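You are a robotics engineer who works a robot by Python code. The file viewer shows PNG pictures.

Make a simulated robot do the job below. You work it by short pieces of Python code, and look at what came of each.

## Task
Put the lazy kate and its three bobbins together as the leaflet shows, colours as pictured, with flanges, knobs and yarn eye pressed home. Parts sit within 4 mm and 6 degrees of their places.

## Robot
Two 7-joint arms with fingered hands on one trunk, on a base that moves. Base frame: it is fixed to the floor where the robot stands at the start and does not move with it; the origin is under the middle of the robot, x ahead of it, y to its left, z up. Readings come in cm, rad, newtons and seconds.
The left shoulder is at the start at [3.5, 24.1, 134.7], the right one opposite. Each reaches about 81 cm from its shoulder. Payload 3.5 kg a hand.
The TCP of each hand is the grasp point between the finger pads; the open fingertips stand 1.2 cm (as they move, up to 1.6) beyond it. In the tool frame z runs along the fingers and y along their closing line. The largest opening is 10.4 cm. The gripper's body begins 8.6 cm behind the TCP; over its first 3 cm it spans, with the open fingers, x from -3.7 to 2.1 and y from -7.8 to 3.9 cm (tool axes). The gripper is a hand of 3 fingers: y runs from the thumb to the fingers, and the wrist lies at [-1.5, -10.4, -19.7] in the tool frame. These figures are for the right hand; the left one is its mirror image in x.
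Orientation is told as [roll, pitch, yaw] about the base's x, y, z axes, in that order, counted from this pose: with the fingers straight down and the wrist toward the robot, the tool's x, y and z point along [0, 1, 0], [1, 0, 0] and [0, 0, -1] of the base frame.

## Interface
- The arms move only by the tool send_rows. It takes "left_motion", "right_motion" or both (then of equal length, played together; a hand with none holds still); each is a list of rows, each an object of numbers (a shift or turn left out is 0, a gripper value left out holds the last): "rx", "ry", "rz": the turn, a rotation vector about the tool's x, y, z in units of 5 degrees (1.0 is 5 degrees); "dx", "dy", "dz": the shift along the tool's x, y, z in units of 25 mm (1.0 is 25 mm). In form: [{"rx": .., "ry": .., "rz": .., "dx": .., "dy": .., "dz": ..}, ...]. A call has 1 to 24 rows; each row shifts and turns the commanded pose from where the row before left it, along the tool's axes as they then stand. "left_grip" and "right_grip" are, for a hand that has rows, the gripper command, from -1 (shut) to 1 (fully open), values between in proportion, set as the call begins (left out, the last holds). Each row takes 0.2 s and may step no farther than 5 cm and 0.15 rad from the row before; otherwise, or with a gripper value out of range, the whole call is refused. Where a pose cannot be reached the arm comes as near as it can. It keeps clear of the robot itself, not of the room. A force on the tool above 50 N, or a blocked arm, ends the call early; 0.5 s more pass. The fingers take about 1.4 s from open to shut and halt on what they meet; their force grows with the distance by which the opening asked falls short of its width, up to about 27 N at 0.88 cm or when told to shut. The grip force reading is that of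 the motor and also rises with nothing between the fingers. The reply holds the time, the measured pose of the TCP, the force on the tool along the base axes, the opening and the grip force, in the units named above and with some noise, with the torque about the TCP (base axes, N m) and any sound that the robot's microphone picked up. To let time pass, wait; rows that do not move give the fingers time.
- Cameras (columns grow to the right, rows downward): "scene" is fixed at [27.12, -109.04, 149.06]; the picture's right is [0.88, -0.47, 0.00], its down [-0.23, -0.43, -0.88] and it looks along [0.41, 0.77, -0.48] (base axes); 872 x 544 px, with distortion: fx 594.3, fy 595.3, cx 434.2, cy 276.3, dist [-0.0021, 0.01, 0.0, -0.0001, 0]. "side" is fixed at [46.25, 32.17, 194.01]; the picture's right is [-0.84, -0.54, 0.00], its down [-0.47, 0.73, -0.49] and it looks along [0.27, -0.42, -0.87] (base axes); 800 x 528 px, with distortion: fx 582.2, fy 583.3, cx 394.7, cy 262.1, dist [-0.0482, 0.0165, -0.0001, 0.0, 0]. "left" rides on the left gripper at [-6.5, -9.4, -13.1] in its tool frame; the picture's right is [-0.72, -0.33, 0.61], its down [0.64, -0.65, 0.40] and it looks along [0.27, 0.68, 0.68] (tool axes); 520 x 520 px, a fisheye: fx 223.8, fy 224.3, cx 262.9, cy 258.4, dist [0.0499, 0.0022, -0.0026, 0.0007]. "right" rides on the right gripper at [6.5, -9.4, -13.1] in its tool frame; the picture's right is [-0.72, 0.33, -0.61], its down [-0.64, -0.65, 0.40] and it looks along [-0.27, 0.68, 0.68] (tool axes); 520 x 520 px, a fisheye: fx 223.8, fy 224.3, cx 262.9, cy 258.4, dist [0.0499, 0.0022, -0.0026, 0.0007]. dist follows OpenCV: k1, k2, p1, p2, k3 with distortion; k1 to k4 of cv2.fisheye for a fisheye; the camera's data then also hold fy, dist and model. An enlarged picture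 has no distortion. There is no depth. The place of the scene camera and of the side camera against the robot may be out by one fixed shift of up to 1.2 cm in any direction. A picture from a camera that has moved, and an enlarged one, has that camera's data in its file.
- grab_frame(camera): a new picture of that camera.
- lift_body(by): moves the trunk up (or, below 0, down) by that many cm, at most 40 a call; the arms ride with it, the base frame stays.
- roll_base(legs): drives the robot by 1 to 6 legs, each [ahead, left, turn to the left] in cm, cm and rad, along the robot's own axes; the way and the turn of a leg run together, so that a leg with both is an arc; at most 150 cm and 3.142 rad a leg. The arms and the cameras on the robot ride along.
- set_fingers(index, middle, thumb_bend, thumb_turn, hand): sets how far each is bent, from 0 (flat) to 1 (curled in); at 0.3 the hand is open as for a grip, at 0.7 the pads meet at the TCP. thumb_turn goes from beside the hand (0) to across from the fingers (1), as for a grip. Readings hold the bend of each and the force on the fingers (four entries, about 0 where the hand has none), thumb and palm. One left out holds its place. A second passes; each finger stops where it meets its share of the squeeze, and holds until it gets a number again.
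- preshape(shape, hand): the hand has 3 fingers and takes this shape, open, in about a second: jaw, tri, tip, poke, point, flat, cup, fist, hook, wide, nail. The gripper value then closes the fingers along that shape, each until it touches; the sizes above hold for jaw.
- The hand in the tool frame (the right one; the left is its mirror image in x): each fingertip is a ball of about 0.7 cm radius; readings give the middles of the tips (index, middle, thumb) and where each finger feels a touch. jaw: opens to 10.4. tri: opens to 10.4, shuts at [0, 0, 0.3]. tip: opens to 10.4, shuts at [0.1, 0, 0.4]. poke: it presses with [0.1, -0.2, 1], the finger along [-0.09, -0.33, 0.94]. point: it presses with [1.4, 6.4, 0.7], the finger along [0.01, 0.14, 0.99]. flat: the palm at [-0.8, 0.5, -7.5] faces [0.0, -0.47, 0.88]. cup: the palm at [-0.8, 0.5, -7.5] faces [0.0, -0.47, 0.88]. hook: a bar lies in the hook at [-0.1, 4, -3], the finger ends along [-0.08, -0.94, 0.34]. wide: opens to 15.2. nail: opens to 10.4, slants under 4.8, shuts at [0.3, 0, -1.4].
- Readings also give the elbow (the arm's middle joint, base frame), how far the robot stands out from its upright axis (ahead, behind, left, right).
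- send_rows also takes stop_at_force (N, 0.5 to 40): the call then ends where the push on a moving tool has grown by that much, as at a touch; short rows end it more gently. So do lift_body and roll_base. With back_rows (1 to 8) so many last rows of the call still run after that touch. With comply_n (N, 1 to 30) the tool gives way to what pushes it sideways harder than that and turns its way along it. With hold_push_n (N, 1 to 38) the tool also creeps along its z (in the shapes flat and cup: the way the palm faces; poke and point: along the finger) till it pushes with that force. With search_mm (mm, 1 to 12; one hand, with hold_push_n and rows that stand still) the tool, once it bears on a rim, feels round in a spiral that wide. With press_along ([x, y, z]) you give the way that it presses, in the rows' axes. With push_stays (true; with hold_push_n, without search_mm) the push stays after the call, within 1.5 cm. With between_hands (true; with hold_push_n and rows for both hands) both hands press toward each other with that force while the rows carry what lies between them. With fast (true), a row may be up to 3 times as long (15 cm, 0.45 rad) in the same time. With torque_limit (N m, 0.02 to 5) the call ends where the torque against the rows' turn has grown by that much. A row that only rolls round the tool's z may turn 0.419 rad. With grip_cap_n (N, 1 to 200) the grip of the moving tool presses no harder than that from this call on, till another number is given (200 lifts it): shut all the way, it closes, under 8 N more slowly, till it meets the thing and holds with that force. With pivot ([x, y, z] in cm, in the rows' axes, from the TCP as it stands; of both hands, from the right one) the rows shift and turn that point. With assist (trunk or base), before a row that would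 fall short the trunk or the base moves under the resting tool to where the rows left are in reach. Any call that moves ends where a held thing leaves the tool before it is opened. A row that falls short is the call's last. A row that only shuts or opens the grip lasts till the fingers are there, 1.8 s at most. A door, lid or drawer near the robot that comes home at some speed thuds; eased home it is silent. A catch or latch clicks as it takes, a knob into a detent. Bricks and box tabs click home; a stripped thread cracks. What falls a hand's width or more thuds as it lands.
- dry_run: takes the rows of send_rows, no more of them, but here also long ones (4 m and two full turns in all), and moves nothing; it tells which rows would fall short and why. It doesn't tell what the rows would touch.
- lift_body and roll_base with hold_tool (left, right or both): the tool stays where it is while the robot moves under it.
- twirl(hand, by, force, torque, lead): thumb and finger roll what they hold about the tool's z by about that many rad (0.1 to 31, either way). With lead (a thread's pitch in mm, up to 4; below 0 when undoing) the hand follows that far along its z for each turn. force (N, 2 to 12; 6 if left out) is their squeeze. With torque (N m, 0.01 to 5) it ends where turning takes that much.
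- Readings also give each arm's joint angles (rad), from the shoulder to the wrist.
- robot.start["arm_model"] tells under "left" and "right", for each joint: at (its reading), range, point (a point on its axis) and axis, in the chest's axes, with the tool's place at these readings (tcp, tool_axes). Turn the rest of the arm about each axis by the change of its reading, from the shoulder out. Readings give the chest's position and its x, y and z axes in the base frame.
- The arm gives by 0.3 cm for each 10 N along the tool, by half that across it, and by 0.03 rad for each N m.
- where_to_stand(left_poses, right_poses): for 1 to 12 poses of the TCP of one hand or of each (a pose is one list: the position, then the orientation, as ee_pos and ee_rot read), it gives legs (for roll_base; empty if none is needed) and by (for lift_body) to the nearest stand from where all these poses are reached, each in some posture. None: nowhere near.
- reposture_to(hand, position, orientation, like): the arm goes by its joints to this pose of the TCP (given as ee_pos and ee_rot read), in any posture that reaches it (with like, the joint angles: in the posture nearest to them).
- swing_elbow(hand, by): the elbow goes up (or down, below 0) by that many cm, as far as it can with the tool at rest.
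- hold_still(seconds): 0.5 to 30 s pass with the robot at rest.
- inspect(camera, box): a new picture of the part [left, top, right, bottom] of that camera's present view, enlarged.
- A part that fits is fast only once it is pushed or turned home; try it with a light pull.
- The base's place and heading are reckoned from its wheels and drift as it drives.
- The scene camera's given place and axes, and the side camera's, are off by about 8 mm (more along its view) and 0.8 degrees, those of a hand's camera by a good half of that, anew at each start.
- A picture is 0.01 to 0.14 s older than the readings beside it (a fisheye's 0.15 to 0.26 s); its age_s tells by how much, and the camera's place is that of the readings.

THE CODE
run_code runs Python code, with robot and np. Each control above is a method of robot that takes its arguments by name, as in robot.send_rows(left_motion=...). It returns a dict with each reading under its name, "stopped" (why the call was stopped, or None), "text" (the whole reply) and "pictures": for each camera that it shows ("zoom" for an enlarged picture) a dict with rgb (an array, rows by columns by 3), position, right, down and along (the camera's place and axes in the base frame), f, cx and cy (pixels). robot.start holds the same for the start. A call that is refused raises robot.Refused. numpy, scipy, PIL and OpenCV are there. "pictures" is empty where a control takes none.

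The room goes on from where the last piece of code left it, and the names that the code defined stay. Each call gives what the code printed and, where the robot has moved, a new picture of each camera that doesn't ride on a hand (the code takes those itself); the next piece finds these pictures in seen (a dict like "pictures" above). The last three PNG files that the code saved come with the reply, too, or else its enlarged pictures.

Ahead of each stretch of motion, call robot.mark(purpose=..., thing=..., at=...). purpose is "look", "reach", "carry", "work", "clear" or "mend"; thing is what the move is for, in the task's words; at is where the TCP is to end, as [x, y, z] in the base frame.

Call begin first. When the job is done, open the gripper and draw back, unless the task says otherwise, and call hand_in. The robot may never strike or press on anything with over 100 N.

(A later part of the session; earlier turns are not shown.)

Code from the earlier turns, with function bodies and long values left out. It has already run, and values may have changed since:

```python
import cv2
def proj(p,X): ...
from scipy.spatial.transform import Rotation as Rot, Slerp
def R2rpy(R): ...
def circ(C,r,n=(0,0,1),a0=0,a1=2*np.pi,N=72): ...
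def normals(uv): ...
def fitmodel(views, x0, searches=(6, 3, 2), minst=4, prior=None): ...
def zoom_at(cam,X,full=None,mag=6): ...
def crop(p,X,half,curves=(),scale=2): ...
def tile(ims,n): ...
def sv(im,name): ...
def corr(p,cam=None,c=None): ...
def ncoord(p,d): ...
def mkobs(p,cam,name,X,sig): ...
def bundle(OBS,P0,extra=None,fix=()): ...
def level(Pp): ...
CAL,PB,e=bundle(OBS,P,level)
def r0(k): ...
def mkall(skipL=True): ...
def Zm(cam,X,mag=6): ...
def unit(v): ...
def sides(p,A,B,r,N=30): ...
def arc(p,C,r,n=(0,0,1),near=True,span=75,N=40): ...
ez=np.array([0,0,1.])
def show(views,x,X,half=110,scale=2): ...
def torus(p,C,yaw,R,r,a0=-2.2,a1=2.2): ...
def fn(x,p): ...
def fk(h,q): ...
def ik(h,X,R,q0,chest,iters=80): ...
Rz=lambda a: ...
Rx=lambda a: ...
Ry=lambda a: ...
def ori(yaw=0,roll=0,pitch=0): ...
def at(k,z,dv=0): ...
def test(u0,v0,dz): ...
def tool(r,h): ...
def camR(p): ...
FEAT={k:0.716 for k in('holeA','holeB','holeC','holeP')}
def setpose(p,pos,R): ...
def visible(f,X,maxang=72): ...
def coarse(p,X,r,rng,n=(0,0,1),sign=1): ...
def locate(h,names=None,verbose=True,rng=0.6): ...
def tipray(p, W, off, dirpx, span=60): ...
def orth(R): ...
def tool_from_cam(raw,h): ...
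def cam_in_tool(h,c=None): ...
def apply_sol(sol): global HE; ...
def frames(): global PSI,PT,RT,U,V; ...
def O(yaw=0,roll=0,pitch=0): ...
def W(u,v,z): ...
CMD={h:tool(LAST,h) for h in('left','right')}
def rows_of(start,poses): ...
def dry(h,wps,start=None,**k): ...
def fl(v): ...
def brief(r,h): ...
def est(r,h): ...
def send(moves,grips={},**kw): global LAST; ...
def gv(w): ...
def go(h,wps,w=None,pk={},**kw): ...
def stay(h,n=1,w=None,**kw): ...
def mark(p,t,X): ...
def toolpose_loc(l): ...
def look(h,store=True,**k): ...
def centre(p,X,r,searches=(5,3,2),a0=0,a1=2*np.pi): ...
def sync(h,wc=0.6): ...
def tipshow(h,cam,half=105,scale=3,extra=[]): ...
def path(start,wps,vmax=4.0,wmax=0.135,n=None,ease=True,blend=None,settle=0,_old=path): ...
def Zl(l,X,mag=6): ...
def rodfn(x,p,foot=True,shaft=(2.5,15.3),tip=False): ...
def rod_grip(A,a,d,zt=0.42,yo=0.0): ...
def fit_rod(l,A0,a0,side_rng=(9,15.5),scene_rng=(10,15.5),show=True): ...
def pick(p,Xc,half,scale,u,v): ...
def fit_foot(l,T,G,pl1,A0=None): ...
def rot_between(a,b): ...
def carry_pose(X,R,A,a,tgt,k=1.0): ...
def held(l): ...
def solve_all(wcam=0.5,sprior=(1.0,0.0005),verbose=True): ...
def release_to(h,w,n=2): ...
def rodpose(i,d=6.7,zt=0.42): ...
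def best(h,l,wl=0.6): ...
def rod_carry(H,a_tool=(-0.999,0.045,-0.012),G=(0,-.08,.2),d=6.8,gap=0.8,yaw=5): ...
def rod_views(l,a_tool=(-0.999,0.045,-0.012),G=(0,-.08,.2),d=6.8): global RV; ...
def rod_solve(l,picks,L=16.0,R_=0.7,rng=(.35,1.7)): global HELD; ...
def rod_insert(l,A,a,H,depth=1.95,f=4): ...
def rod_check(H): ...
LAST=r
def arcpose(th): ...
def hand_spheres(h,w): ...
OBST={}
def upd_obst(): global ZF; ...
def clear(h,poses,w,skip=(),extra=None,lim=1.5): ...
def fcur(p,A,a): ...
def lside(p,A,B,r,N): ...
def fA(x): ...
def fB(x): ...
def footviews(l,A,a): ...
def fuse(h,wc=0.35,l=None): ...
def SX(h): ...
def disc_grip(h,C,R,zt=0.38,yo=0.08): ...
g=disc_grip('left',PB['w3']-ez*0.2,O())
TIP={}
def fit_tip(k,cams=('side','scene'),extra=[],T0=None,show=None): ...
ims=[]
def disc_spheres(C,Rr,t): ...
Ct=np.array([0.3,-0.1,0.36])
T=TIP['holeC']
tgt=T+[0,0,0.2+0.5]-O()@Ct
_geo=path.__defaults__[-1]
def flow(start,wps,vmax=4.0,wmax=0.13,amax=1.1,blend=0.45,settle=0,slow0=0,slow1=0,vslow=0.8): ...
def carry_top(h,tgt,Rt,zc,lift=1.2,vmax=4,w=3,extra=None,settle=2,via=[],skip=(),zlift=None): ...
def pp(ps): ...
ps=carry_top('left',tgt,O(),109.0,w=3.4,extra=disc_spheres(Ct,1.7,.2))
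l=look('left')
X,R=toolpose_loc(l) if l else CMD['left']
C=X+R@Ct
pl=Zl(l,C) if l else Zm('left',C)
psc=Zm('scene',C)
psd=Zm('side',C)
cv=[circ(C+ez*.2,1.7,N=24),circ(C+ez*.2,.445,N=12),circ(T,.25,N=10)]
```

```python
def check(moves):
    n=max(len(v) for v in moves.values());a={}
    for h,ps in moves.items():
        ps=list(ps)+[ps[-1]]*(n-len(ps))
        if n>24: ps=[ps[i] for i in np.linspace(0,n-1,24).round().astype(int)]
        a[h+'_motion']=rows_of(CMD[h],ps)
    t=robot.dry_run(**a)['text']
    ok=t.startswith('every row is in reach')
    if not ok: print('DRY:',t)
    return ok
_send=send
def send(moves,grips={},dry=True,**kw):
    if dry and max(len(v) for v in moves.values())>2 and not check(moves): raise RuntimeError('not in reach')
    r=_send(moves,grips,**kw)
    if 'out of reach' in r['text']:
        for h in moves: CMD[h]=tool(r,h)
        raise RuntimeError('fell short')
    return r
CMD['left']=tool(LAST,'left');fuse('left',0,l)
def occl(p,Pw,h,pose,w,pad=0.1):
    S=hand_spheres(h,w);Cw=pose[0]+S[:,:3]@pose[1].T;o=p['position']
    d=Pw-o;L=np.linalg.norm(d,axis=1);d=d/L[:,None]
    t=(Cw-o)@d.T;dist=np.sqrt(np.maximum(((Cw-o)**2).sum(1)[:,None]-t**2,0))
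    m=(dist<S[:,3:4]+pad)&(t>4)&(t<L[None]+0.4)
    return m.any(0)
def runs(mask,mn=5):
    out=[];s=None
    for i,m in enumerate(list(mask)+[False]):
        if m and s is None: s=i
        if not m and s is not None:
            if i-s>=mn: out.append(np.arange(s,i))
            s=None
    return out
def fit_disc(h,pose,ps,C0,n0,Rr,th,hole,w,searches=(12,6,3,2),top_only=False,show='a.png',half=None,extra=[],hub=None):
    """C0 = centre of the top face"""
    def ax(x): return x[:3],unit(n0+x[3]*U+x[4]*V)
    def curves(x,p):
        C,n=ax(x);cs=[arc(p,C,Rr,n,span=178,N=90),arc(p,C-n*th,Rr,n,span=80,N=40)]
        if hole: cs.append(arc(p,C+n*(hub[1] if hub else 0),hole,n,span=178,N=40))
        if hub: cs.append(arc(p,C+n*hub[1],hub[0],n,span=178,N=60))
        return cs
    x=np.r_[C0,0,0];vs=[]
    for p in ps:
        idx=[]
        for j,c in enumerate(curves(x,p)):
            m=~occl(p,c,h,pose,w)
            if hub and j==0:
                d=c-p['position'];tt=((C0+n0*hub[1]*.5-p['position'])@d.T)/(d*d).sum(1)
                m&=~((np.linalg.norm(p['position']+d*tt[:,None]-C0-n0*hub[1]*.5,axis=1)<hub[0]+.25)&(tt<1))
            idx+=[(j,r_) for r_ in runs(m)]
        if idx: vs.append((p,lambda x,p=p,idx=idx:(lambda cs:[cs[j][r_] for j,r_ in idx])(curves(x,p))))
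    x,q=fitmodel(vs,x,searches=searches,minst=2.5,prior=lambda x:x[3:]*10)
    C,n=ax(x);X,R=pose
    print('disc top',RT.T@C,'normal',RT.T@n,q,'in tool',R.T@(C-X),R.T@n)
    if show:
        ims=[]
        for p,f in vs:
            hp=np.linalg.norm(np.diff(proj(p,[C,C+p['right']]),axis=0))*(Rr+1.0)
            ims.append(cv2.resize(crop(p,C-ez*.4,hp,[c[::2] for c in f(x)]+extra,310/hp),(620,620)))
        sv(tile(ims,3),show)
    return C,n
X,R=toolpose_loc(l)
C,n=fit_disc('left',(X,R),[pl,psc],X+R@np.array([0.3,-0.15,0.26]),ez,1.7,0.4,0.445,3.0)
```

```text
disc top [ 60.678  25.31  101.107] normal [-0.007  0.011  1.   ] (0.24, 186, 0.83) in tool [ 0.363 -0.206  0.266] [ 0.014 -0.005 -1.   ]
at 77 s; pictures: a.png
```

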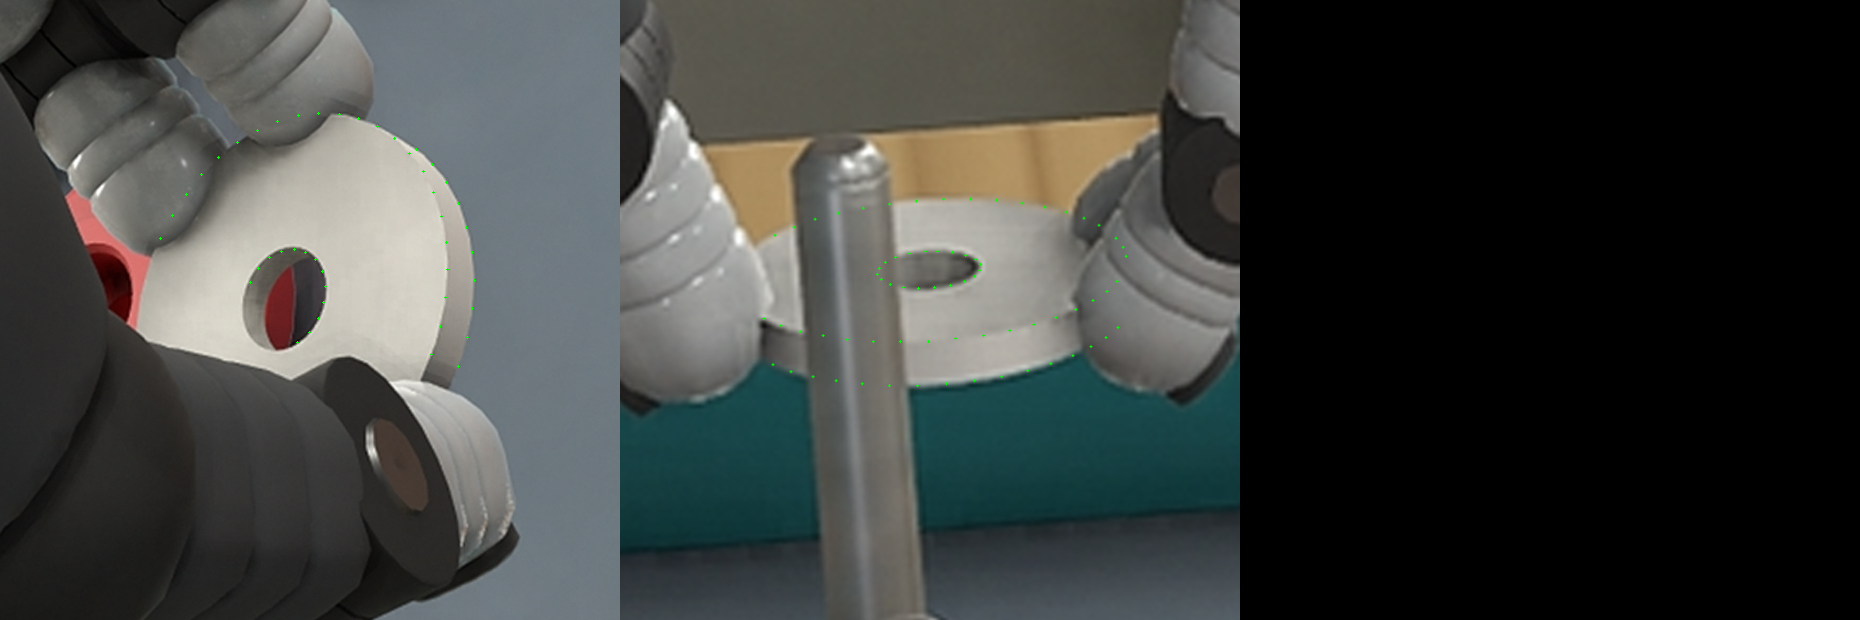

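```python
Ct=R.T@(C-X)
tgt=T+[0,0,0.4+0.45]-O()@Ct
wps=[(W(65,24,106),O()),(W(65.5,15,109),O()),(np.r_[tgt[:2],109],O()),(tgt,O())]
ps=flow(CMD['left'],wps,settle=2);clear('left',ps,3.4,extra=disc_spheres(Ct+[0,0,.2],1.7,.2));pp(ps)
mark('carry','washer',tgt-ez*7)
r=send({'left':ps})
def shiftp(p,d): return setpose(p,p['position']+d,camR(p))
def measure_disc(h,k,Ct,Rr,th,hole,w,hub=None,rodspan=(1.0,5.0),cams=('scene','side'),show='a.png',l=None):
    """held disc over rod k: joint fit of the disc and the hand camera's shift; returns tool pose, top centre, normal"""
    pose=fuse(h,l=l);X,R=pose;cp,cr=cam_in_tool(h);C0=X+R@Ct;n0=R@np.array([0,0,-1.])
    T=TIP[k];a=unit(T-PB[k])
    f=setpose(corr(robot.grab_frame(camera=h)['pictures'][h],h),X+R@cp,R@cr)
    zz=lambda Xw,m:setpose(corr(zoom_at(h,Xw,f,m),h),f['position'],camR(f))
    ph=zz(C0-ez*.3,6 if Rr<2 else 4.2);pr=zz(T-a*np.mean(rodspan),6)
    ps=[ph]+[Zm(c,C0) for c in cams]
    def ax(x): return x[:3],unit(n0+x[3]*U+x[4]*V)
    def curves(x,p):
        C,n=ax(x)
        if p is ph: C=C-x[5:8]
        cs=[arc(p,C,Rr,n,span=178,N=90),arc(p,C-n*th,Rr,n,span=80,N=40)]
        if hole: cs.append(arc(p,C+n*(hub[1] if hub else 0),hole,n,span=178,N=40))
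        if hub: cs.append(arc(p,C+n*hub[1],hub[0],n,span=178,N=60))
        return cs
    x=np.r_[C0,0,0,0,0,0];vs=[]
    for p in ps:
        idx=[]
        for j,c in enumerate(curves(x,p)):
            m=~occl(p,c,h,pose,w,0.1 if p is ph else 0.25)
            if hub and j==0:
                d=c-p['position'];tt=((C0+n0*hub[1]*.5-p['position'])@d.T)/(d*d).sum(1)
                m&=~((np.linalg.norm(p['position']+d*tt[:,None]-C0-n0*hub[1]*.5,axis=1)<hub[0]+.25)&(tt<1))
            idx+=[(j,r_) for r_ in runs(m)]
        if idx and (p['cam']!='side' or sum(len(i[1]) for i in idx)>10): vs.append((p,lambda x,p=p,idx=idx:(lambda cs:[cs[j][r_] for j,r_ in idx])(curves(x,p))))
    sig=0.05 if l is not None and len(l['ob'])>=3 else 0.12
    prior=lambda x:np.r_[x[3:5]*10,x[5:8]/sig*0.3]
    x,q=fitmodel(vs,x,searches=(12,6,3,2),minst=2.5,prior=lambda x:np.r_[x[3:5]*10,x[5:8]*100])
    rc=sides(pr,T-a*rodspan[1],T-a*rodspan[0],0.395,30);ridx=[]
    for j,c in enumerate(rc):
        m=~occl(pr,c,h,pose,w,0.15);d=c-pr['position'];C,n=ax(x)
        for zz_ in(0,-th):
            tt=((C+n*zz_-pr['position'])@n)/(d@n);m&=np.linalg.norm(pr['position']+d*tt[:,None]-C-n*zz_,axis=1)>Rr+0.1
        ridx+=[(j,r_) for r_ in runs(m)]
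    if ridx:
        rv=(pr,lambda x:[rc[j][r_]-x[5:8] for j,r_ in ridx])
        x1,q1=fitmodel([rv],x,searches=(9,5,2.5),minst=2.5,prior=lambda y:np.r_[(y[:5]-x[:5])*100,y[5:8]*3])
        x=x.copy();x[5:8]=x1[5:8];x[:3]+=x1[5:8]
        vs.append(rv)
    else: print('rod not seen')
    x,q=fitmodel(vs,x,searches=(5,3,2),minst=2.5,prior=prior)
    C,n=ax(x);X=X+x[5:8];CMD[h]=(X,R)
    print('top-tip',RT.T@(C-T),'normal',RT.T@n,q,'cam shift',RT.T@x[5:8],'in tool',R.T@(C-X),R.T@n)
    ims=[]
    for p,fn in vs:
        cen=C-ez*.4 if p is not pr else T-a*np.mean(rodspan)
        hp=np.linalg.norm(np.diff(proj(p,[C,C+p['right']]),axis=0))*(Rr+1.0)
        ims.append(cv2.resize(crop(p,cen,hp,[c[::2] for c in fn(x)]+([circ(T,.25,N=10)] if p['cam']!=h else []),245/hp),(490,490)))
    sv(tile(ims,4),show)
    return C,n
l=look('left')
C,n=measure_disc('left','holeC',Ct,1.7,0.4,0.445,3.0,l=l)
```

```text
clearance left {'rodC': (0.43, 14, [0.4, -0.2, 0.5])}
[ 61.3  24.9 101.8] [ 62.3  24.6 103. ] [ 64.   24.1 104.9] [ 64.9  22.6 106.3] [ 65.2  20.  107.3] [ 65.3  16.4 108.4] [ 64.7  12.5 108.9] [ 63.7   8.8 109. ] [ 62.6   5.  109. ] [ 61.6   1.6 109. ] [ 60.9  -1.  109. ] [ 60.3  -2.8 109. ] [ 60.1  -3.7 108.5] [ 60.1  -3.8 107.2] [ 60.1  -3.8 106.8] [ 60.1  -3.8 106.8] [ 60.1  -3.8 106.8]
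   off [-0.138 -0.051 -0.091] [-1.  2. -3.]
left t 80.0 stop None uvz [ 59.931  -3.827 106.67 ] rpy [-0.1  0.1 -0.2] F [0.233 0.596 0.6  ] T [ 0.003 -0.01   0.   ] w 2.46 gf 4.8
   tips [[-0.6, 1.68, 0.44], [1.09, 1.86, 0.4], [-0.01, -2.32, 0.34]] ff [2.3, 3.0, 0.0, 0.0, 4.5, 0.0] q [1.604, 0.145, -1.625, 2.145, 0.913, -1.799, 1.941]
   >> left_mean force: [-0.53, -0.38, -0.14]
   >> left_touch: [[-0.35, 1.26, 0.45], [0.98, 1.33, 0.38], [0.19, -1.71, 0.38]]
   >> right_mean force: [0.23, -0.55, -0.07]
   >> left joints allow a turn about the tool's z of: [4.538, -1.222]
left located ['holeP', 'w1', 'w2', 'redU', 'yelU', 'tealU', 'redC', 'yelC', 'tealC'] [0.014 0.007 0.005 0.002 0.008 0.004 0.01  0.003 0.015] shift [-0.18   0.053 -0.062] rot [ 0.002 -0.001 -0.002]
 cam-based TCP [ 59.857  -3.809 106.853]  minus reading [-0.074  0.018  0.183] [-0.2 -3.1 -1.4]  minus given [-0.157 -0.008 -0.041] [-1.  -2.7  0.8]  minus CMD [-0.212 -0.033  0.093] [-1.2 -1.1 -4.4]
top-tip [-0.207  0.404  0.775] normal [ 0.011 -0.011  1.   ] (0.15, 162, 0.9) cam shift [ 0.074  0.292 -0.195] in tool [ 0.506 -0.307  0.222] [-0.012  0.011 -1.   ]
at 80 s; pictures: scene, side, a.png
```

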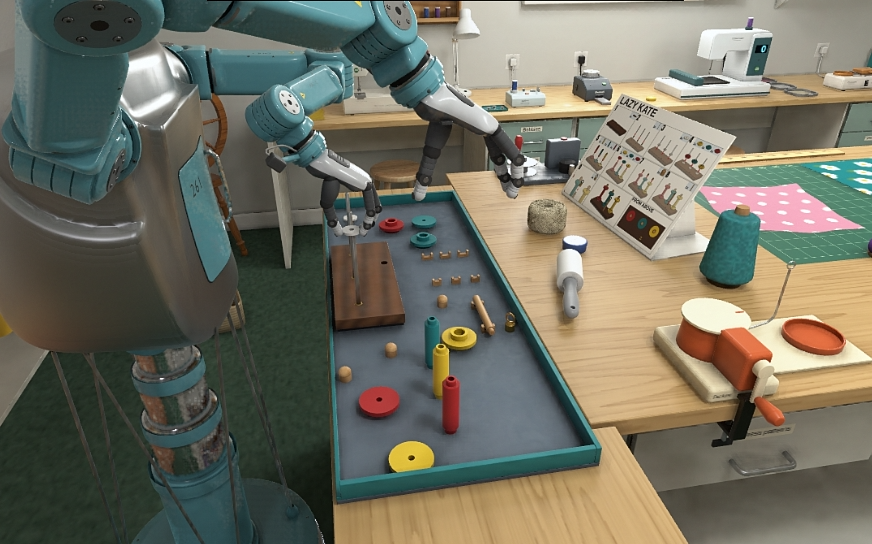

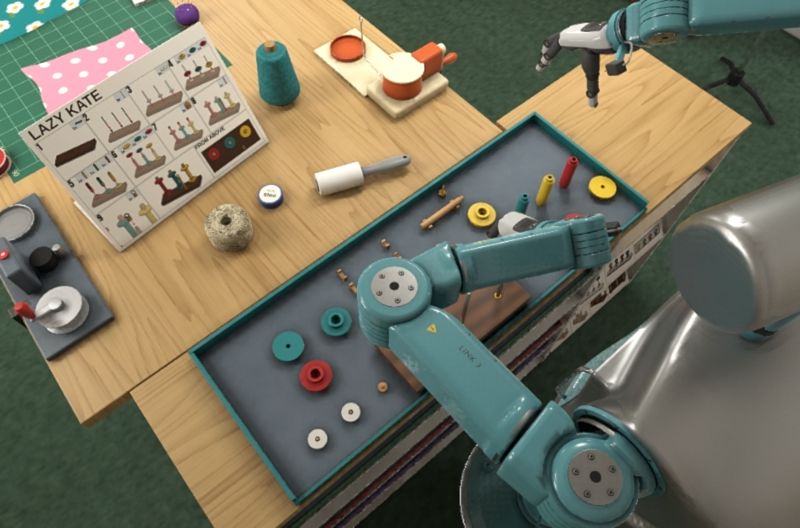

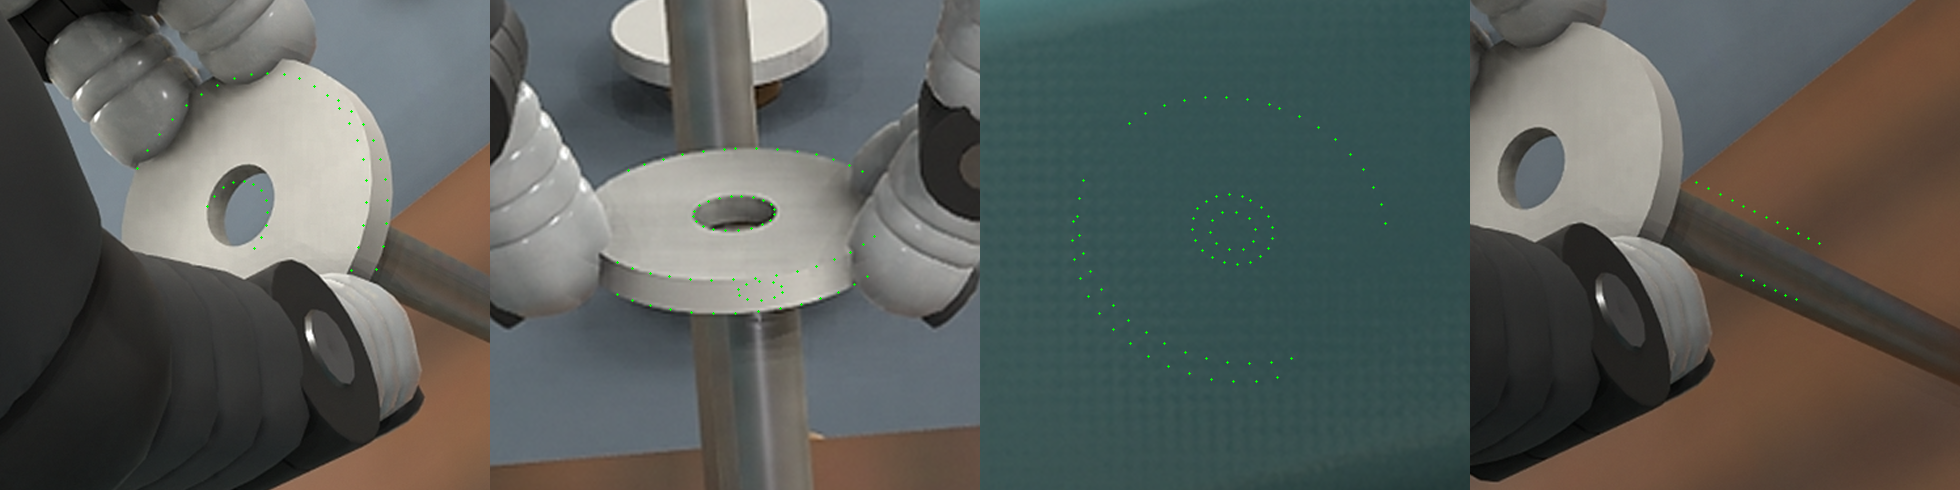

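```python
def disc_over(h,l,k,Ct,Rr,th,hole,w,hub=None,cams=('scene',),nt=None):
    X,R=toolpose_loc(l);CMD[h]=(X,R);C0=X+R@Ct;T=TIP[k];a=unit(T-PB[k])
    ps=[Zl(l,C0-ez*.3,6 if Rr<2 else 4.2)]+[Zm(c,C0) for c in cams]
    ex=sides(ps[0],T-a*7,T-a*.3,.395,24)+[circ(T,.25,N=10)]
    C,n=fit_disc(h,(X,R),ps,C0,R@(np.array([0,0,-1.]) if nt is None else nt),Rr,th,hole,w,extra=ex,hub=hub,searches=(10,5,3,2))
    print('top-tip',RT.T@(C-T));return C,n
C,n=disc_over('left',l,'holeC',Ct,1.7,0.4,0.445,3.0)
```

```text
disc top [ 59.668  -3.433 106.614] normal [ 0.016 -0.006  1.   ] (0.27, 194, 0.89) in tool [ 0.375 -0.191  0.238] [-0.007  0.017 -1.   ]
top-tip [-0.195 -0.021  0.97 ]
at 80 s; pictures: a.png
```

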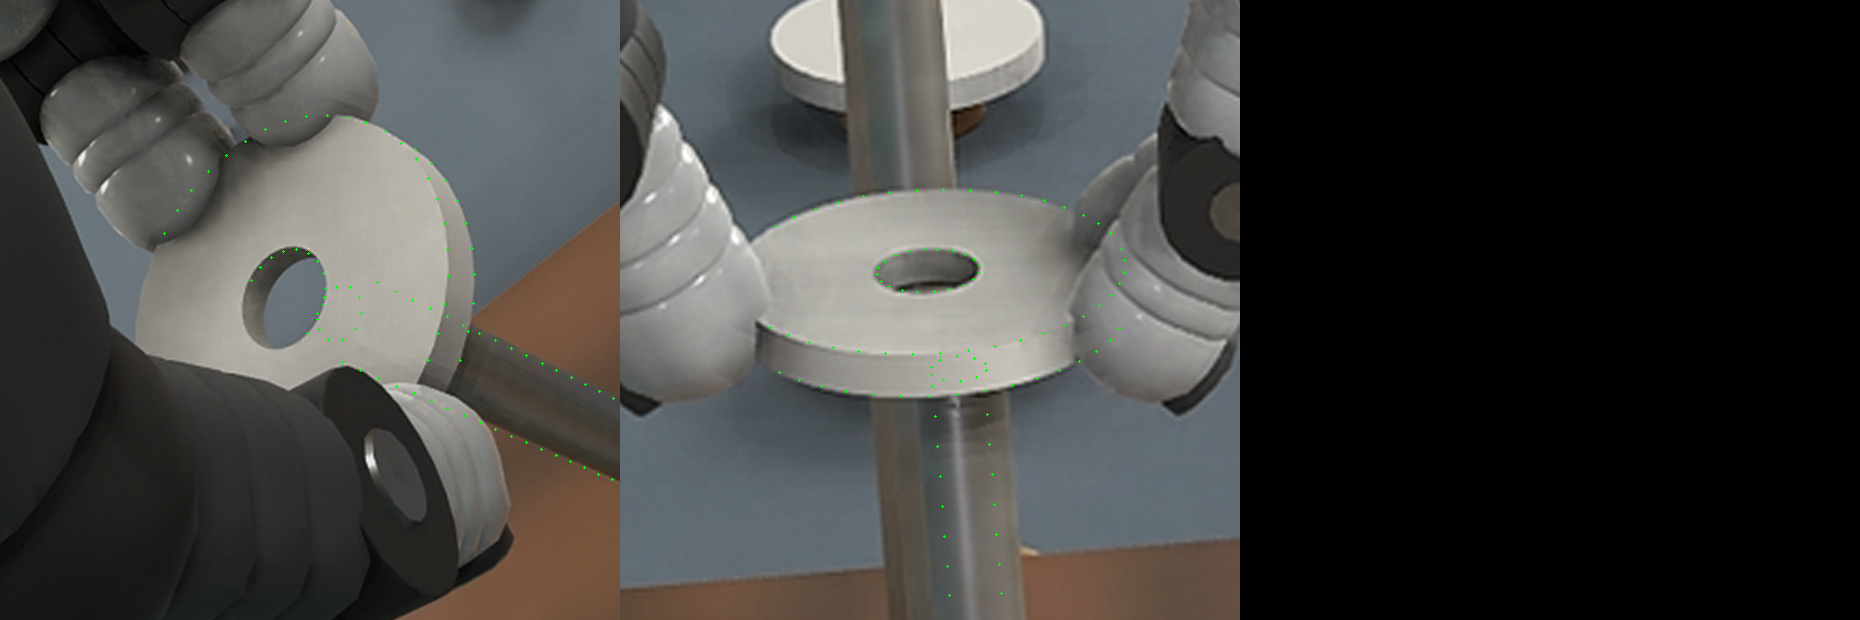

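```python
def thread(h,C,n,k,th,zstop=-7.0,f=2.5,lev=0.0,zfin=None):
    X,R=CMD[h];T=TIP[k];a=unit(T-PB[k]);Cb=C-n*th
    dR=Rot.from_rotvec(lev*Rot.from_matrix(rot_between(n,ez)).as_rotvec()).as_matrix();R1_=dR@R
    off=dR@(X-Cb);gap=(Cb-T)[2]
    dend=(off[2]-zstop) if zfin is None else zfin
    ds=[max(gap*0.7,0.25),0.2,0.0,-0.2,-0.45,-0.8];d=-0.8
    while d>-dend+0.5: d-=0.5;ds.append(d)
    ds.append(-dend)
    ps=[(T+a*d+off,R1_) for d in ds]
    return send({h:ps},stop_at_force=f)
r=thread('left',C,n,'holeC',0.4)
X,R=tool(LAST,'left');p=Zm('scene',X+ez*2,5);p2=Zm('left',X+ez*2,2)
sv(tile([p['rgb'],p2['rgb']],2),'a.png')
```

```text
off [-0.068  0.049 -0.074] [0.2 3.1 1.4]
left t 84.4 stop None uvz [59.989 -3.777 98.57 ] rpy [-0.1  0.1 -0.2] F [-0.484 -0.465  0.5  ] T [-0.019 -0.006 -0.02 ] w 2.41 gf 5.5
   tips [[-0.6, 1.68, 0.44], [1.09, 1.86, 0.4], [-0.01, -2.32, 0.34]] ff [2.3, 2.8, 0.0, 0.1, 4.6, 0.0] q [1.466, 0.138, -1.805, 2.077, 0.702, -1.696, 1.981]
   >> left_touch: [[-0.47, 1.29, 0.38], [0.87, 1.38, 0.41], [0.21, -1.7, 0.34]]
   >> left joints allow a turn about the tool's z of: [1.396, -1.222]
at 84 s; pictures: scene, side, a.png
```

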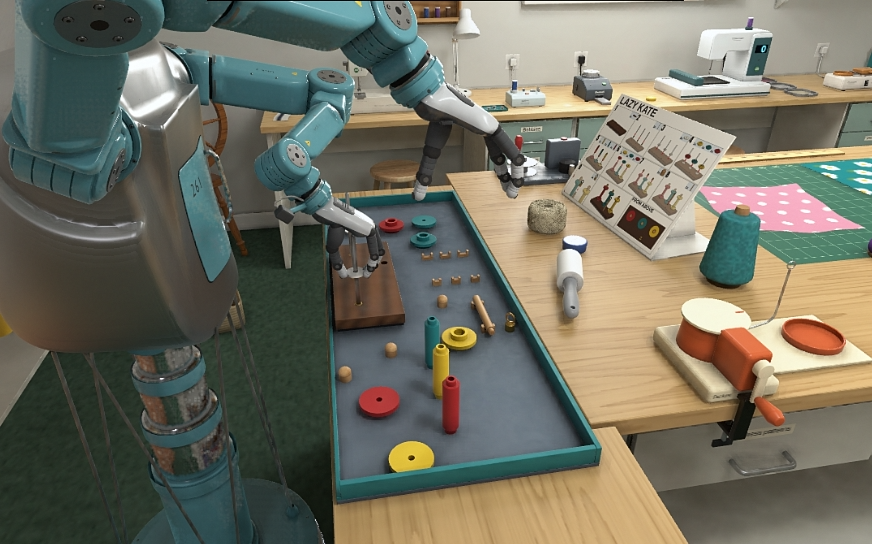

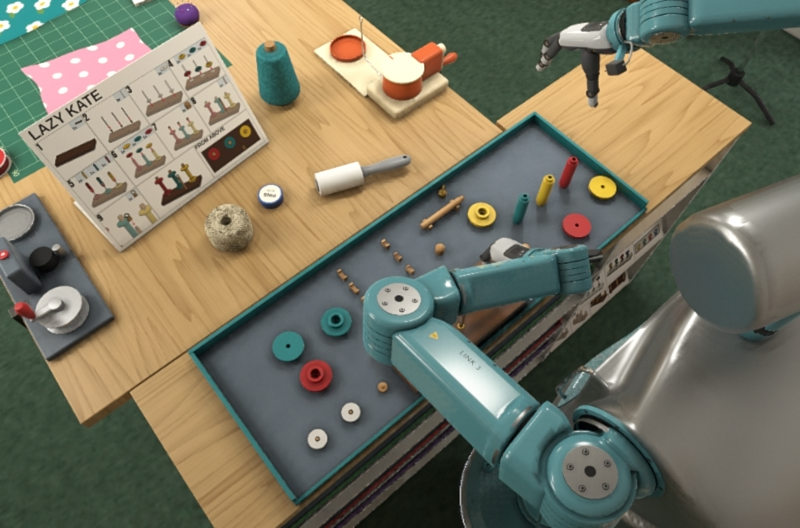

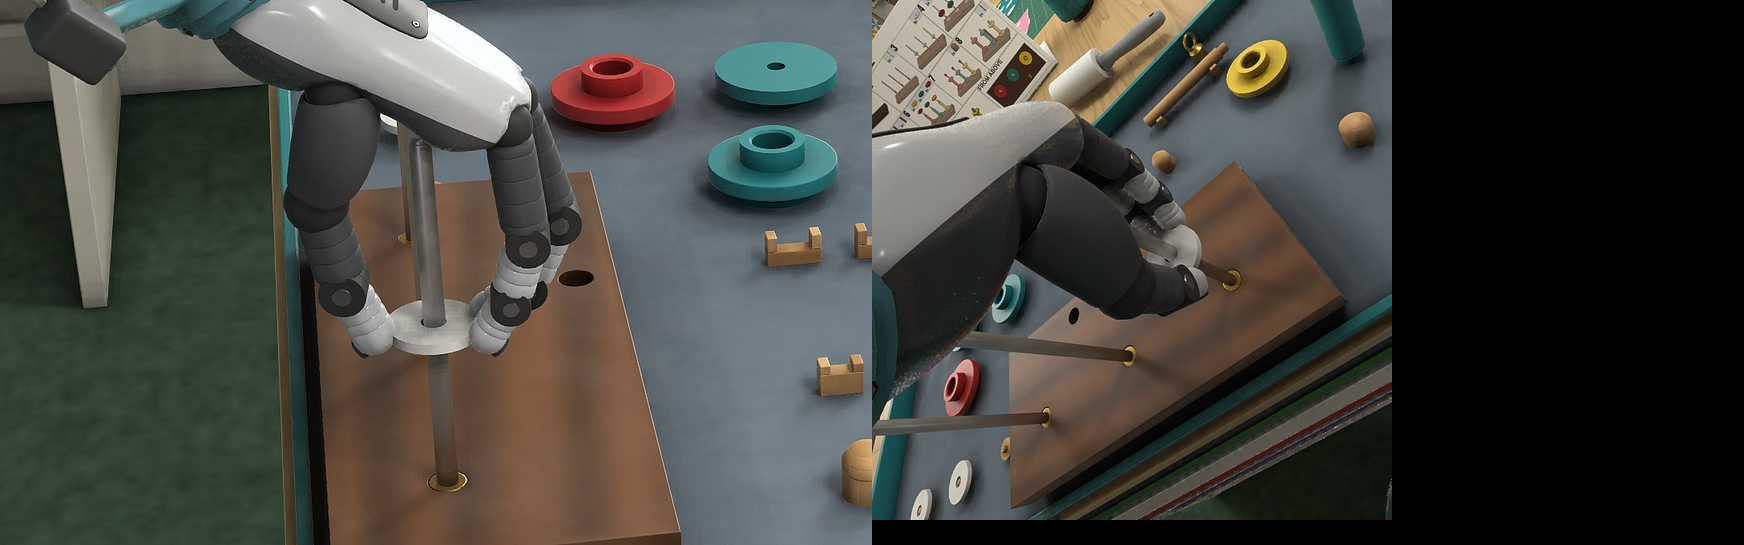

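```python
fuse('left');X0,R0_=CMD['left']
mark('clear','washer',X0+ez*10)
r=stay('left',1,w=4.6)
g=disc_grip('left',PB['w2']-ez*0.2,O(),zt=0.36,yo=-0.05)
wps=[(np.r_[X0[:2],109],R0_),(W(66,13,109),O()),(W(65,26,104),O()),(g+[0,0,6],O()),(g+[0,0,2.0],O())]
ps=flow(CMD['left'],wps,settle=1);clear('left',ps,4.6);pp(ps)
mark('reach','washer',g)
r=send({'left':ps})
l=look('left',store=False)
p=Zm('scene',PB['holeC']+ez*1);p2=Zm('side',PB['holeC']+ez*1)
cv=[circ(PB['holeC']+ez*.4,1.7,N=24)]
sv(tile([crop(p,PB['holeC'],120,cv,2),crop(p2,PB['holeC'],120,cv,2),tipshow('left','left',240,1)],3),'a.png')
```

```text
off [-0.041  0.012  0.017] [-0.   1.1  0.9]
left t 85.8 stop None uvz [59.989 -3.777 98.56 ] rpy [-0.1  0.1 -0.2] F [-0.191 -0.059  0.5  ] T [ 0.015 -0.048 -0.05 ] w 4.5 gf 0.1
   tips [[-0.59, 3.02, 0.42], [1.1, 3.04, 0.39], [0.04, -3.07, 0.34]] ff [0.0, 0.1, 0.0, 0.0, 0.0, 0.0] q [1.466, 0.138, -1.805, 2.077, 0.702, -1.695, 1.981]
   >> left_mean force: [0.02, -0.2, 0.05]
   >> right_mean force: [-0.18, -0.16, 0.24]
   >> left joints allow a turn about the tool's z of: [1.396, -1.222]
clearance left {'w2': (1.49, 18, [-0.0, -3.1, 0.3]), 'rodC': (0.88, 0, [0.7, 1.6, -8.6])}
[60.  -3.8 99.1] [ 60.   -3.8 100.8] [ 60.   -3.8 103.6] [ 60.1  -3.5 106.5] [ 60.6  -2.2 108.3] [ 61.5   0.2 109. ] [ 62.7   3.7 109. ] [ 64.    7.5 109. ] [ 65.1  11.3 108.7] [ 65.6  15.2 107.9] [ 65.5  19.  106.7] [ 65.2  22.7 105.2] [ 64.5  26.  103.2] [ 63.2  28.8 100.7] [61.8 30.8 98.2] [60.9 32.2 96.2] [60.7 32.5 94. ] [60.7 32.5 92.7] [60.7 32.5 92.2] [60.7 32.5 92.2]
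   off [-0.019  0.199  0.037] [-4.  3.  5.]
left t 90.7 stop None uvz [60.687 32.743 92.22 ] rpy [-0.2  0.2  0.3] F [ 1.313  0.828 -0.2  ] T [ 0.006 -0.019 -0.02 ] w 4.52 gf 0.0
   tips [[-0.59, 3.02, 0.42], [1.1, 3.04, 0.39], [0.04, -3.07, 0.34]] ff [0.0, 0.1, 0.1, 0.0, 0.0, 0.1] q [1.274, 1.456, -1.871, 2.272, 0.356, -0.836, 1.368]
   >> left joints allow a turn about the tool's z of: [0.349, -1.92]
left located ['holeP', 'w2', 'tealU'] [0.    0.001 0.001] shift [-0.11   0.076  0.128] rot [0.001 0.    0.002]
 cam-based TCP [60.659 32.688 92.224]  minus reading [-0.029 -0.056  0.004] [ 1.9  0.4 -1.4]  minus given [-0.109  0.029  0.137] [ 0.6 -0.4 -1.9]  minus CMD [-0.047  0.144  0.04 ] [-2.1  3.4  3.7]
at 91 s; pictures: scene, side, a.png
```

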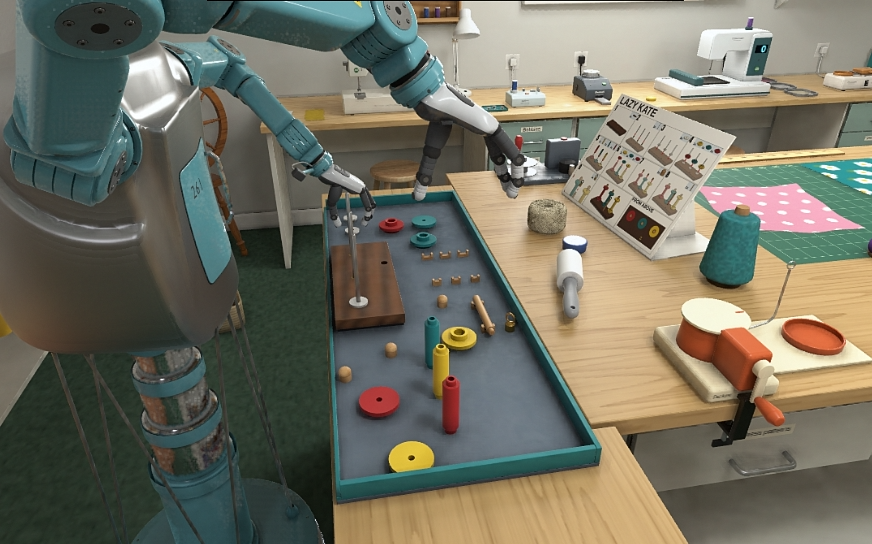

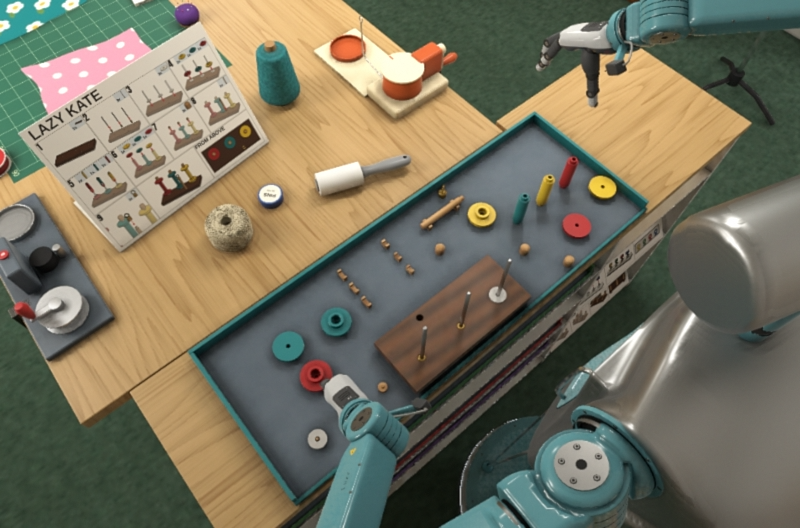

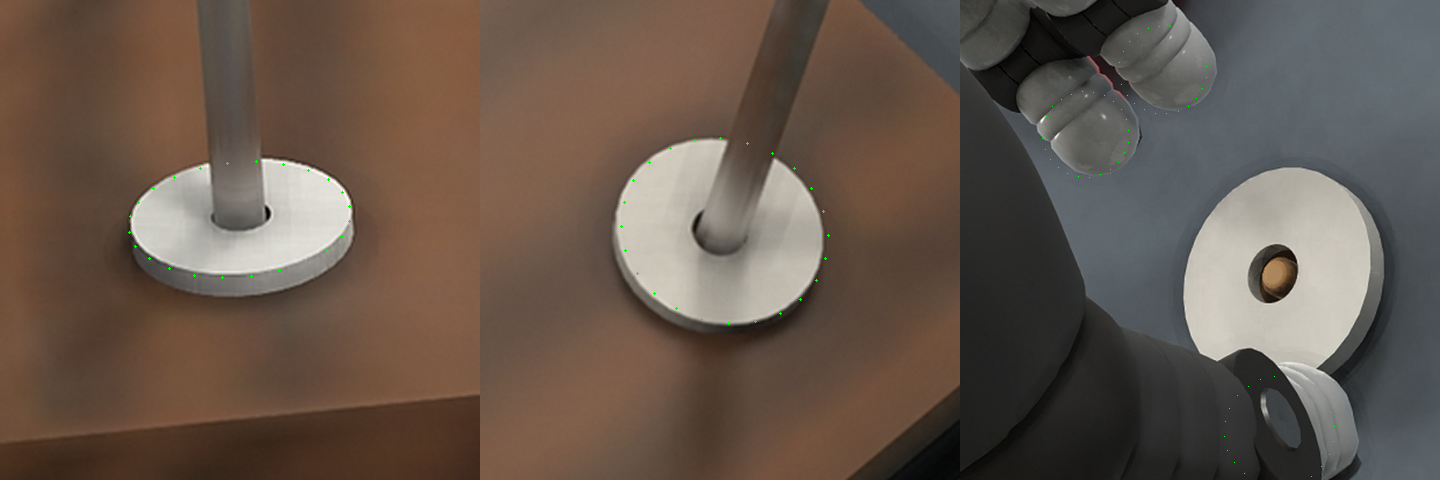

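```python
def held_ok(h,zr=(0.0,0.55)):
    t=LAST.get(h+'_touch')
    ok=t is not None and all(hasattr(x,'__len__') and len(x)==3 and not isinstance(x,str) for x in t)
    if ok: ok=zr[0]<np.mean([x[2] for x in t])<zr[1]
    if not ok: raise RuntimeError('grip doubtful: %s'%t)
fuse('left',l=l);CMD['left']=(CMD['left'][0]-ez*0.03,CMD['left'][1])
r=go('left',[(g,O())],pk=dict(vmax=1.5))
r=stay('left',1,w=0,grip_cap_n=7);held_ok('left')
FEAT.pop('w2');OBST.pop('w2')
fuse('left');X0,R0_=CMD['left'];T=TIP['holeB']
Ct=np.array([0.3,-0.17,0.22]);tgt=T+[0,0,0.4+0.45]-O()@Ct
wps=[(X0+ez*6,O()),(W(65,26,105),O()),(W(65,15,109),O()),(np.r_[tgt[:2],109],O()),(tgt,O())]
ps=flow(CMD['left'],wps,settle=2,slow0=1.2);clear('left',ps,3.4,extra=disc_spheres(Ct+[0,0,.2],1.7,.2));pp(ps)
mark('carry','washer',tgt-ez*7)
r=send({'left':ps})
l=look('left')
C,n=disc_over('left',l,'holeB',Ct,1.7,0.4,0.445,3.0)
```

```text
off [-0.106 -0.09  -0.013] [-4.  3.  5.]
left t 91.8 stop None uvz [60.599 32.454 90.17 ] rpy [-0.2  0.2  0.3] F [0.066 0.125 0.   ] T [ 0.009 -0.029  0.   ] w 4.52 gf 0.0
   tips [[-0.59, 3.02, 0.42], [1.1, 3.04, 0.39], [0.04, -3.07, 0.34]] ff [0.0, 0.0, 0.0, 0.0, 0.0, 0.0] q [1.251, 1.403, -1.92, 2.218, 0.269, -0.815, 1.45]
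   >> left joints allow a turn about the tool's z of: [0.349, -1.92]
   off [-0.09  -0.043 -0.023] [ 3.  2. -2.]
left t 93.1 stop None uvz [60.616 32.501 90.16 ] rpy [ 0.2  0.1 -0.1] F [ 0.357 -1.146  0.1  ] T [0.01  0.003 0.   ] w 2.37 gf 4.8
   tips [[-0.58, 1.72, 0.39], [1.13, 1.95, 0.4], [0.02, -2.23, 0.27]] ff [2.6, 2.4, 0.0, 0.0, 4.7, 0.0] q [1.25, 1.403, -1.918, 2.218, 0.265, -0.815, 1.445]
   >> left_mean force: [-0.08, 0.04, 0.3]
   >> left_touch: [[-0.38, 1.29, 0.42], [0.88, 1.4, 0.49], [0.2, -1.72, 0.34]]
   >> right_mean force: [-0.02, -0.06, 0.06]
   >> left joints allow a turn about the tool's z of: [0.349, -1.92]
clearance left {'rodB': (0.45, 18, [0.3, -0.2, 0.4]), 'floor': (0.52, 0, [1.1, 2.5, 0.4])}
[60.7 32.5 90.7] [60.7 32.5 91.5] [60.7 32.5 92.8] [60.8 32.3 95.2] [61.5 31.2 97.8] [ 62.8  29.3 100.5] [ 64.   27.  103.2] [ 64.8  24.  105.4] [ 65.   20.6 107. ] [ 64.8  17.  108.2] [ 63.9  13.5 108.9] [ 62.5  10.6 109. ] [ 61.2   8.4 109. ] [ 60.4   7.  109. ] [ 60.    6.3 108.4] [ 60.    6.3 107.2] [ 60.    6.3 106.7] [ 60.    6.3 106.7] [ 60.    6.3 106.7]
   off [ 0.195 -0.152 -0.072] [ 3.  2. -2.]
left t 97.0 stop None uvz [ 60.187   6.109 106.67 ] rpy [ 0.2  0.1 -0.1] F [0.161 0.155 0.3  ] T [ 0.015 -0.016  0.   ] w 2.32 gf 6.9
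   tips [[-0.58, 1.72, 0.39], [1.13, 1.95, 0.4], [0.02, -2.23, 0.27]] ff [3.5, 3.6, 0.1, 0.0, 6.5, 0.0] q [1.649, 0.504, -1.658, 2.414, 0.902, -1.726, 1.883]
   >> left_mean force: [0.27, -0.58, 0.17]
   >> left_touch: [[-0.37, 1.36, 0.39], [0.88, 1.43, 0.31], [0.16, -1.51, 0.31]]
   >> right_mean force: [-0.18, -0.23, 0.61]
   >> left joints allow a turn about the tool's z of: [4.538, -1.047]
left located ['w1', 'redU', 'tealU', 'redC', 'yelC', 'tealC'] [0.003 0.    0.003 0.002 0.009 0.009] shift [-0.151 -0.055  0.025] rot [0.003 0.001 0.   ]
 cam-based TCP [ 59.983   6.188 106.719]  minus reading [-0.204  0.079  0.049] [-1.4 -1.2  0.7]  minus given [-0.097 -0.138  0.029] [-1.5 -1.3 -2.1]  minus CMD [-0.009 -0.073 -0.024] [ 1.6  0.8 -1.3]
disc top [ 59.865   6.578 106.476] normal [ 0.012 -0.023  1.   ] (0.16, 201, 0.87) in tool [ 0.389 -0.118  0.244] [-0.022  0.011 -1.   ]
top-tip [0.044 0.017 0.803]
at 97 s; pictures: scene, side, a.png
```

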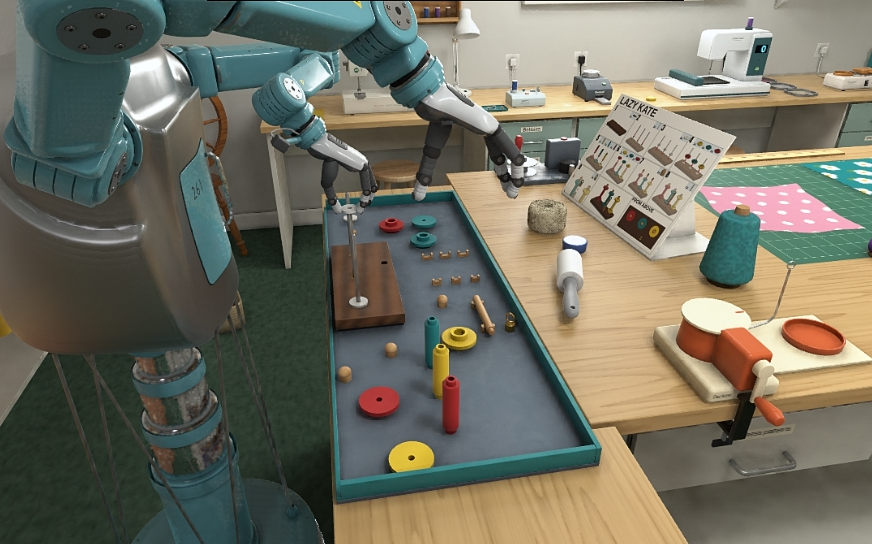

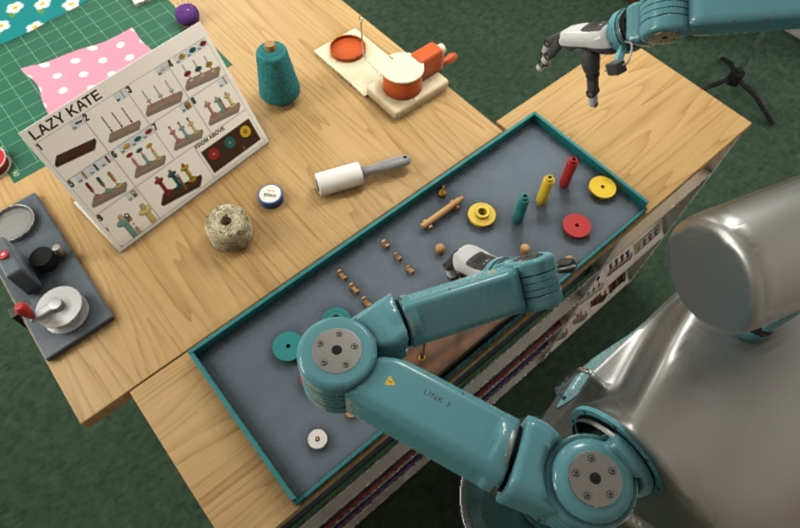

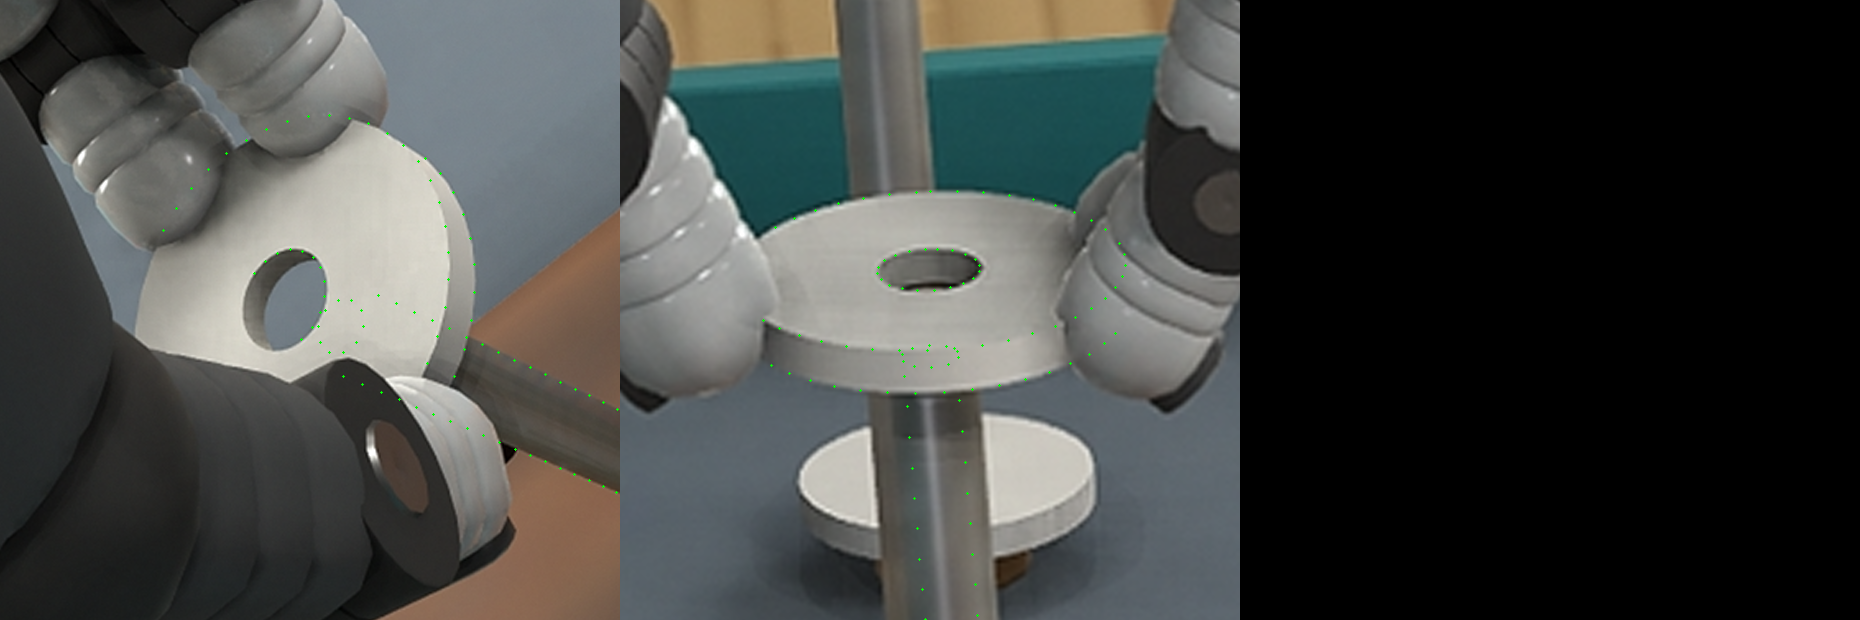

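```python
r=thread('left',C,n,'holeB',0.4)
chest=lambda:(np.array(LAST['chest position']),np.array(LAST['chest axes']).T)
for yaw in(0,-30,-45,-60,20,35):
    out=[]
    for z in(108.5,106.7,98.7):
        q,e,m,el=ik('left',np.r_[TIP['holeA'][:2],z],O(yaw),LAST['left_joint angles'],chest());out.append((round(q[3],2),round(q[5],2),round(e,2),round(m,2)))
    print(yaw,out)
```

```text
off [-0.031 -0.059  0.157] [ 1.4  1.2 -0.7]
left t 101.5 stop None uvz [59.934  6.082 98.83 ] rpy [ 0.2  0.1 -0.1] F [0. 0. 0.] T [0.045 0.024 0.01 ] w 2.41 gf 4.3
   tips [[-0.58, 1.72, 0.39], [1.05, 1.88, 0.54], [0.02, -2.23, 0.27]] ff [2.4, 2.9, 0.0, 0.0, 4.8, 0.0] q [1.496, 0.485, -1.854, 2.344, 0.625, -1.644, 1.932]
   >> left_touch: [[-0.42, 1.3, 0.39], [0.91, 1.35, 0.49], [0.2, -1.63, 0.31]]
   >> left joints allow a turn about the tool's z of: [1.396, -1.222]
0 [(np.float64(2.51), np.float64(-1.57), np.float64(4.97), 0.0), (np.float64(2.51), np.float64(-1.58), np.float64(4.75), 0.0), (np.float64(2.5), np.float64(-1.57), np.float64(0.0), 0.01)]
-30 [(np.float64(2.51), np.float64(-1.22), np.float64(1.09), 0.0), (np.float64(2.51), np.float64(-1.21), np.float64(0.85), 0.0), (np.float64(2.45), np.float64(-1.11), np.float64(0.0), 0.07)]
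-45 [(np.float64(2.45), np.float64(-1.08), np.float64(0.0), 0.06), (np.float64(2.45), np.float64(-1.06), np.float64(0.0), 0.07), (np.float64(2.37), np.float64(-0.94), np.float64(0.0), 0.14)]
-60 [(np.float64(2.35), np.float64(-1.02), np.float64(0.0), 0.16), (np.float64(2.35), np.float64(-0.99), np.float64(0.0), 0.16), (np.float64(2.28), np.float64(-0.86), np.float64(0.0), 0.23)]
20 [(np.float64(2.51), np.float64(-1.7), np.float64(1.99), 0.0), (np.float64(2.51), np.float64(-1.72), np.float64(1.75), 0.0), (np.float64(2.46), np.float64(-1.8), np.float64(0.0), 0.05)]
35 [(np.float64(2.47), np.float64(-1.73), np.float64(0.0), 0.04), (np.float64(2.47), np.float64(-1.75), np.float64(0.0), 0.04), (np.float64(2.4), np.float64(-1.86), np.float64(0.0), 0.12)]
at 102 s; pictures: scene, side
```

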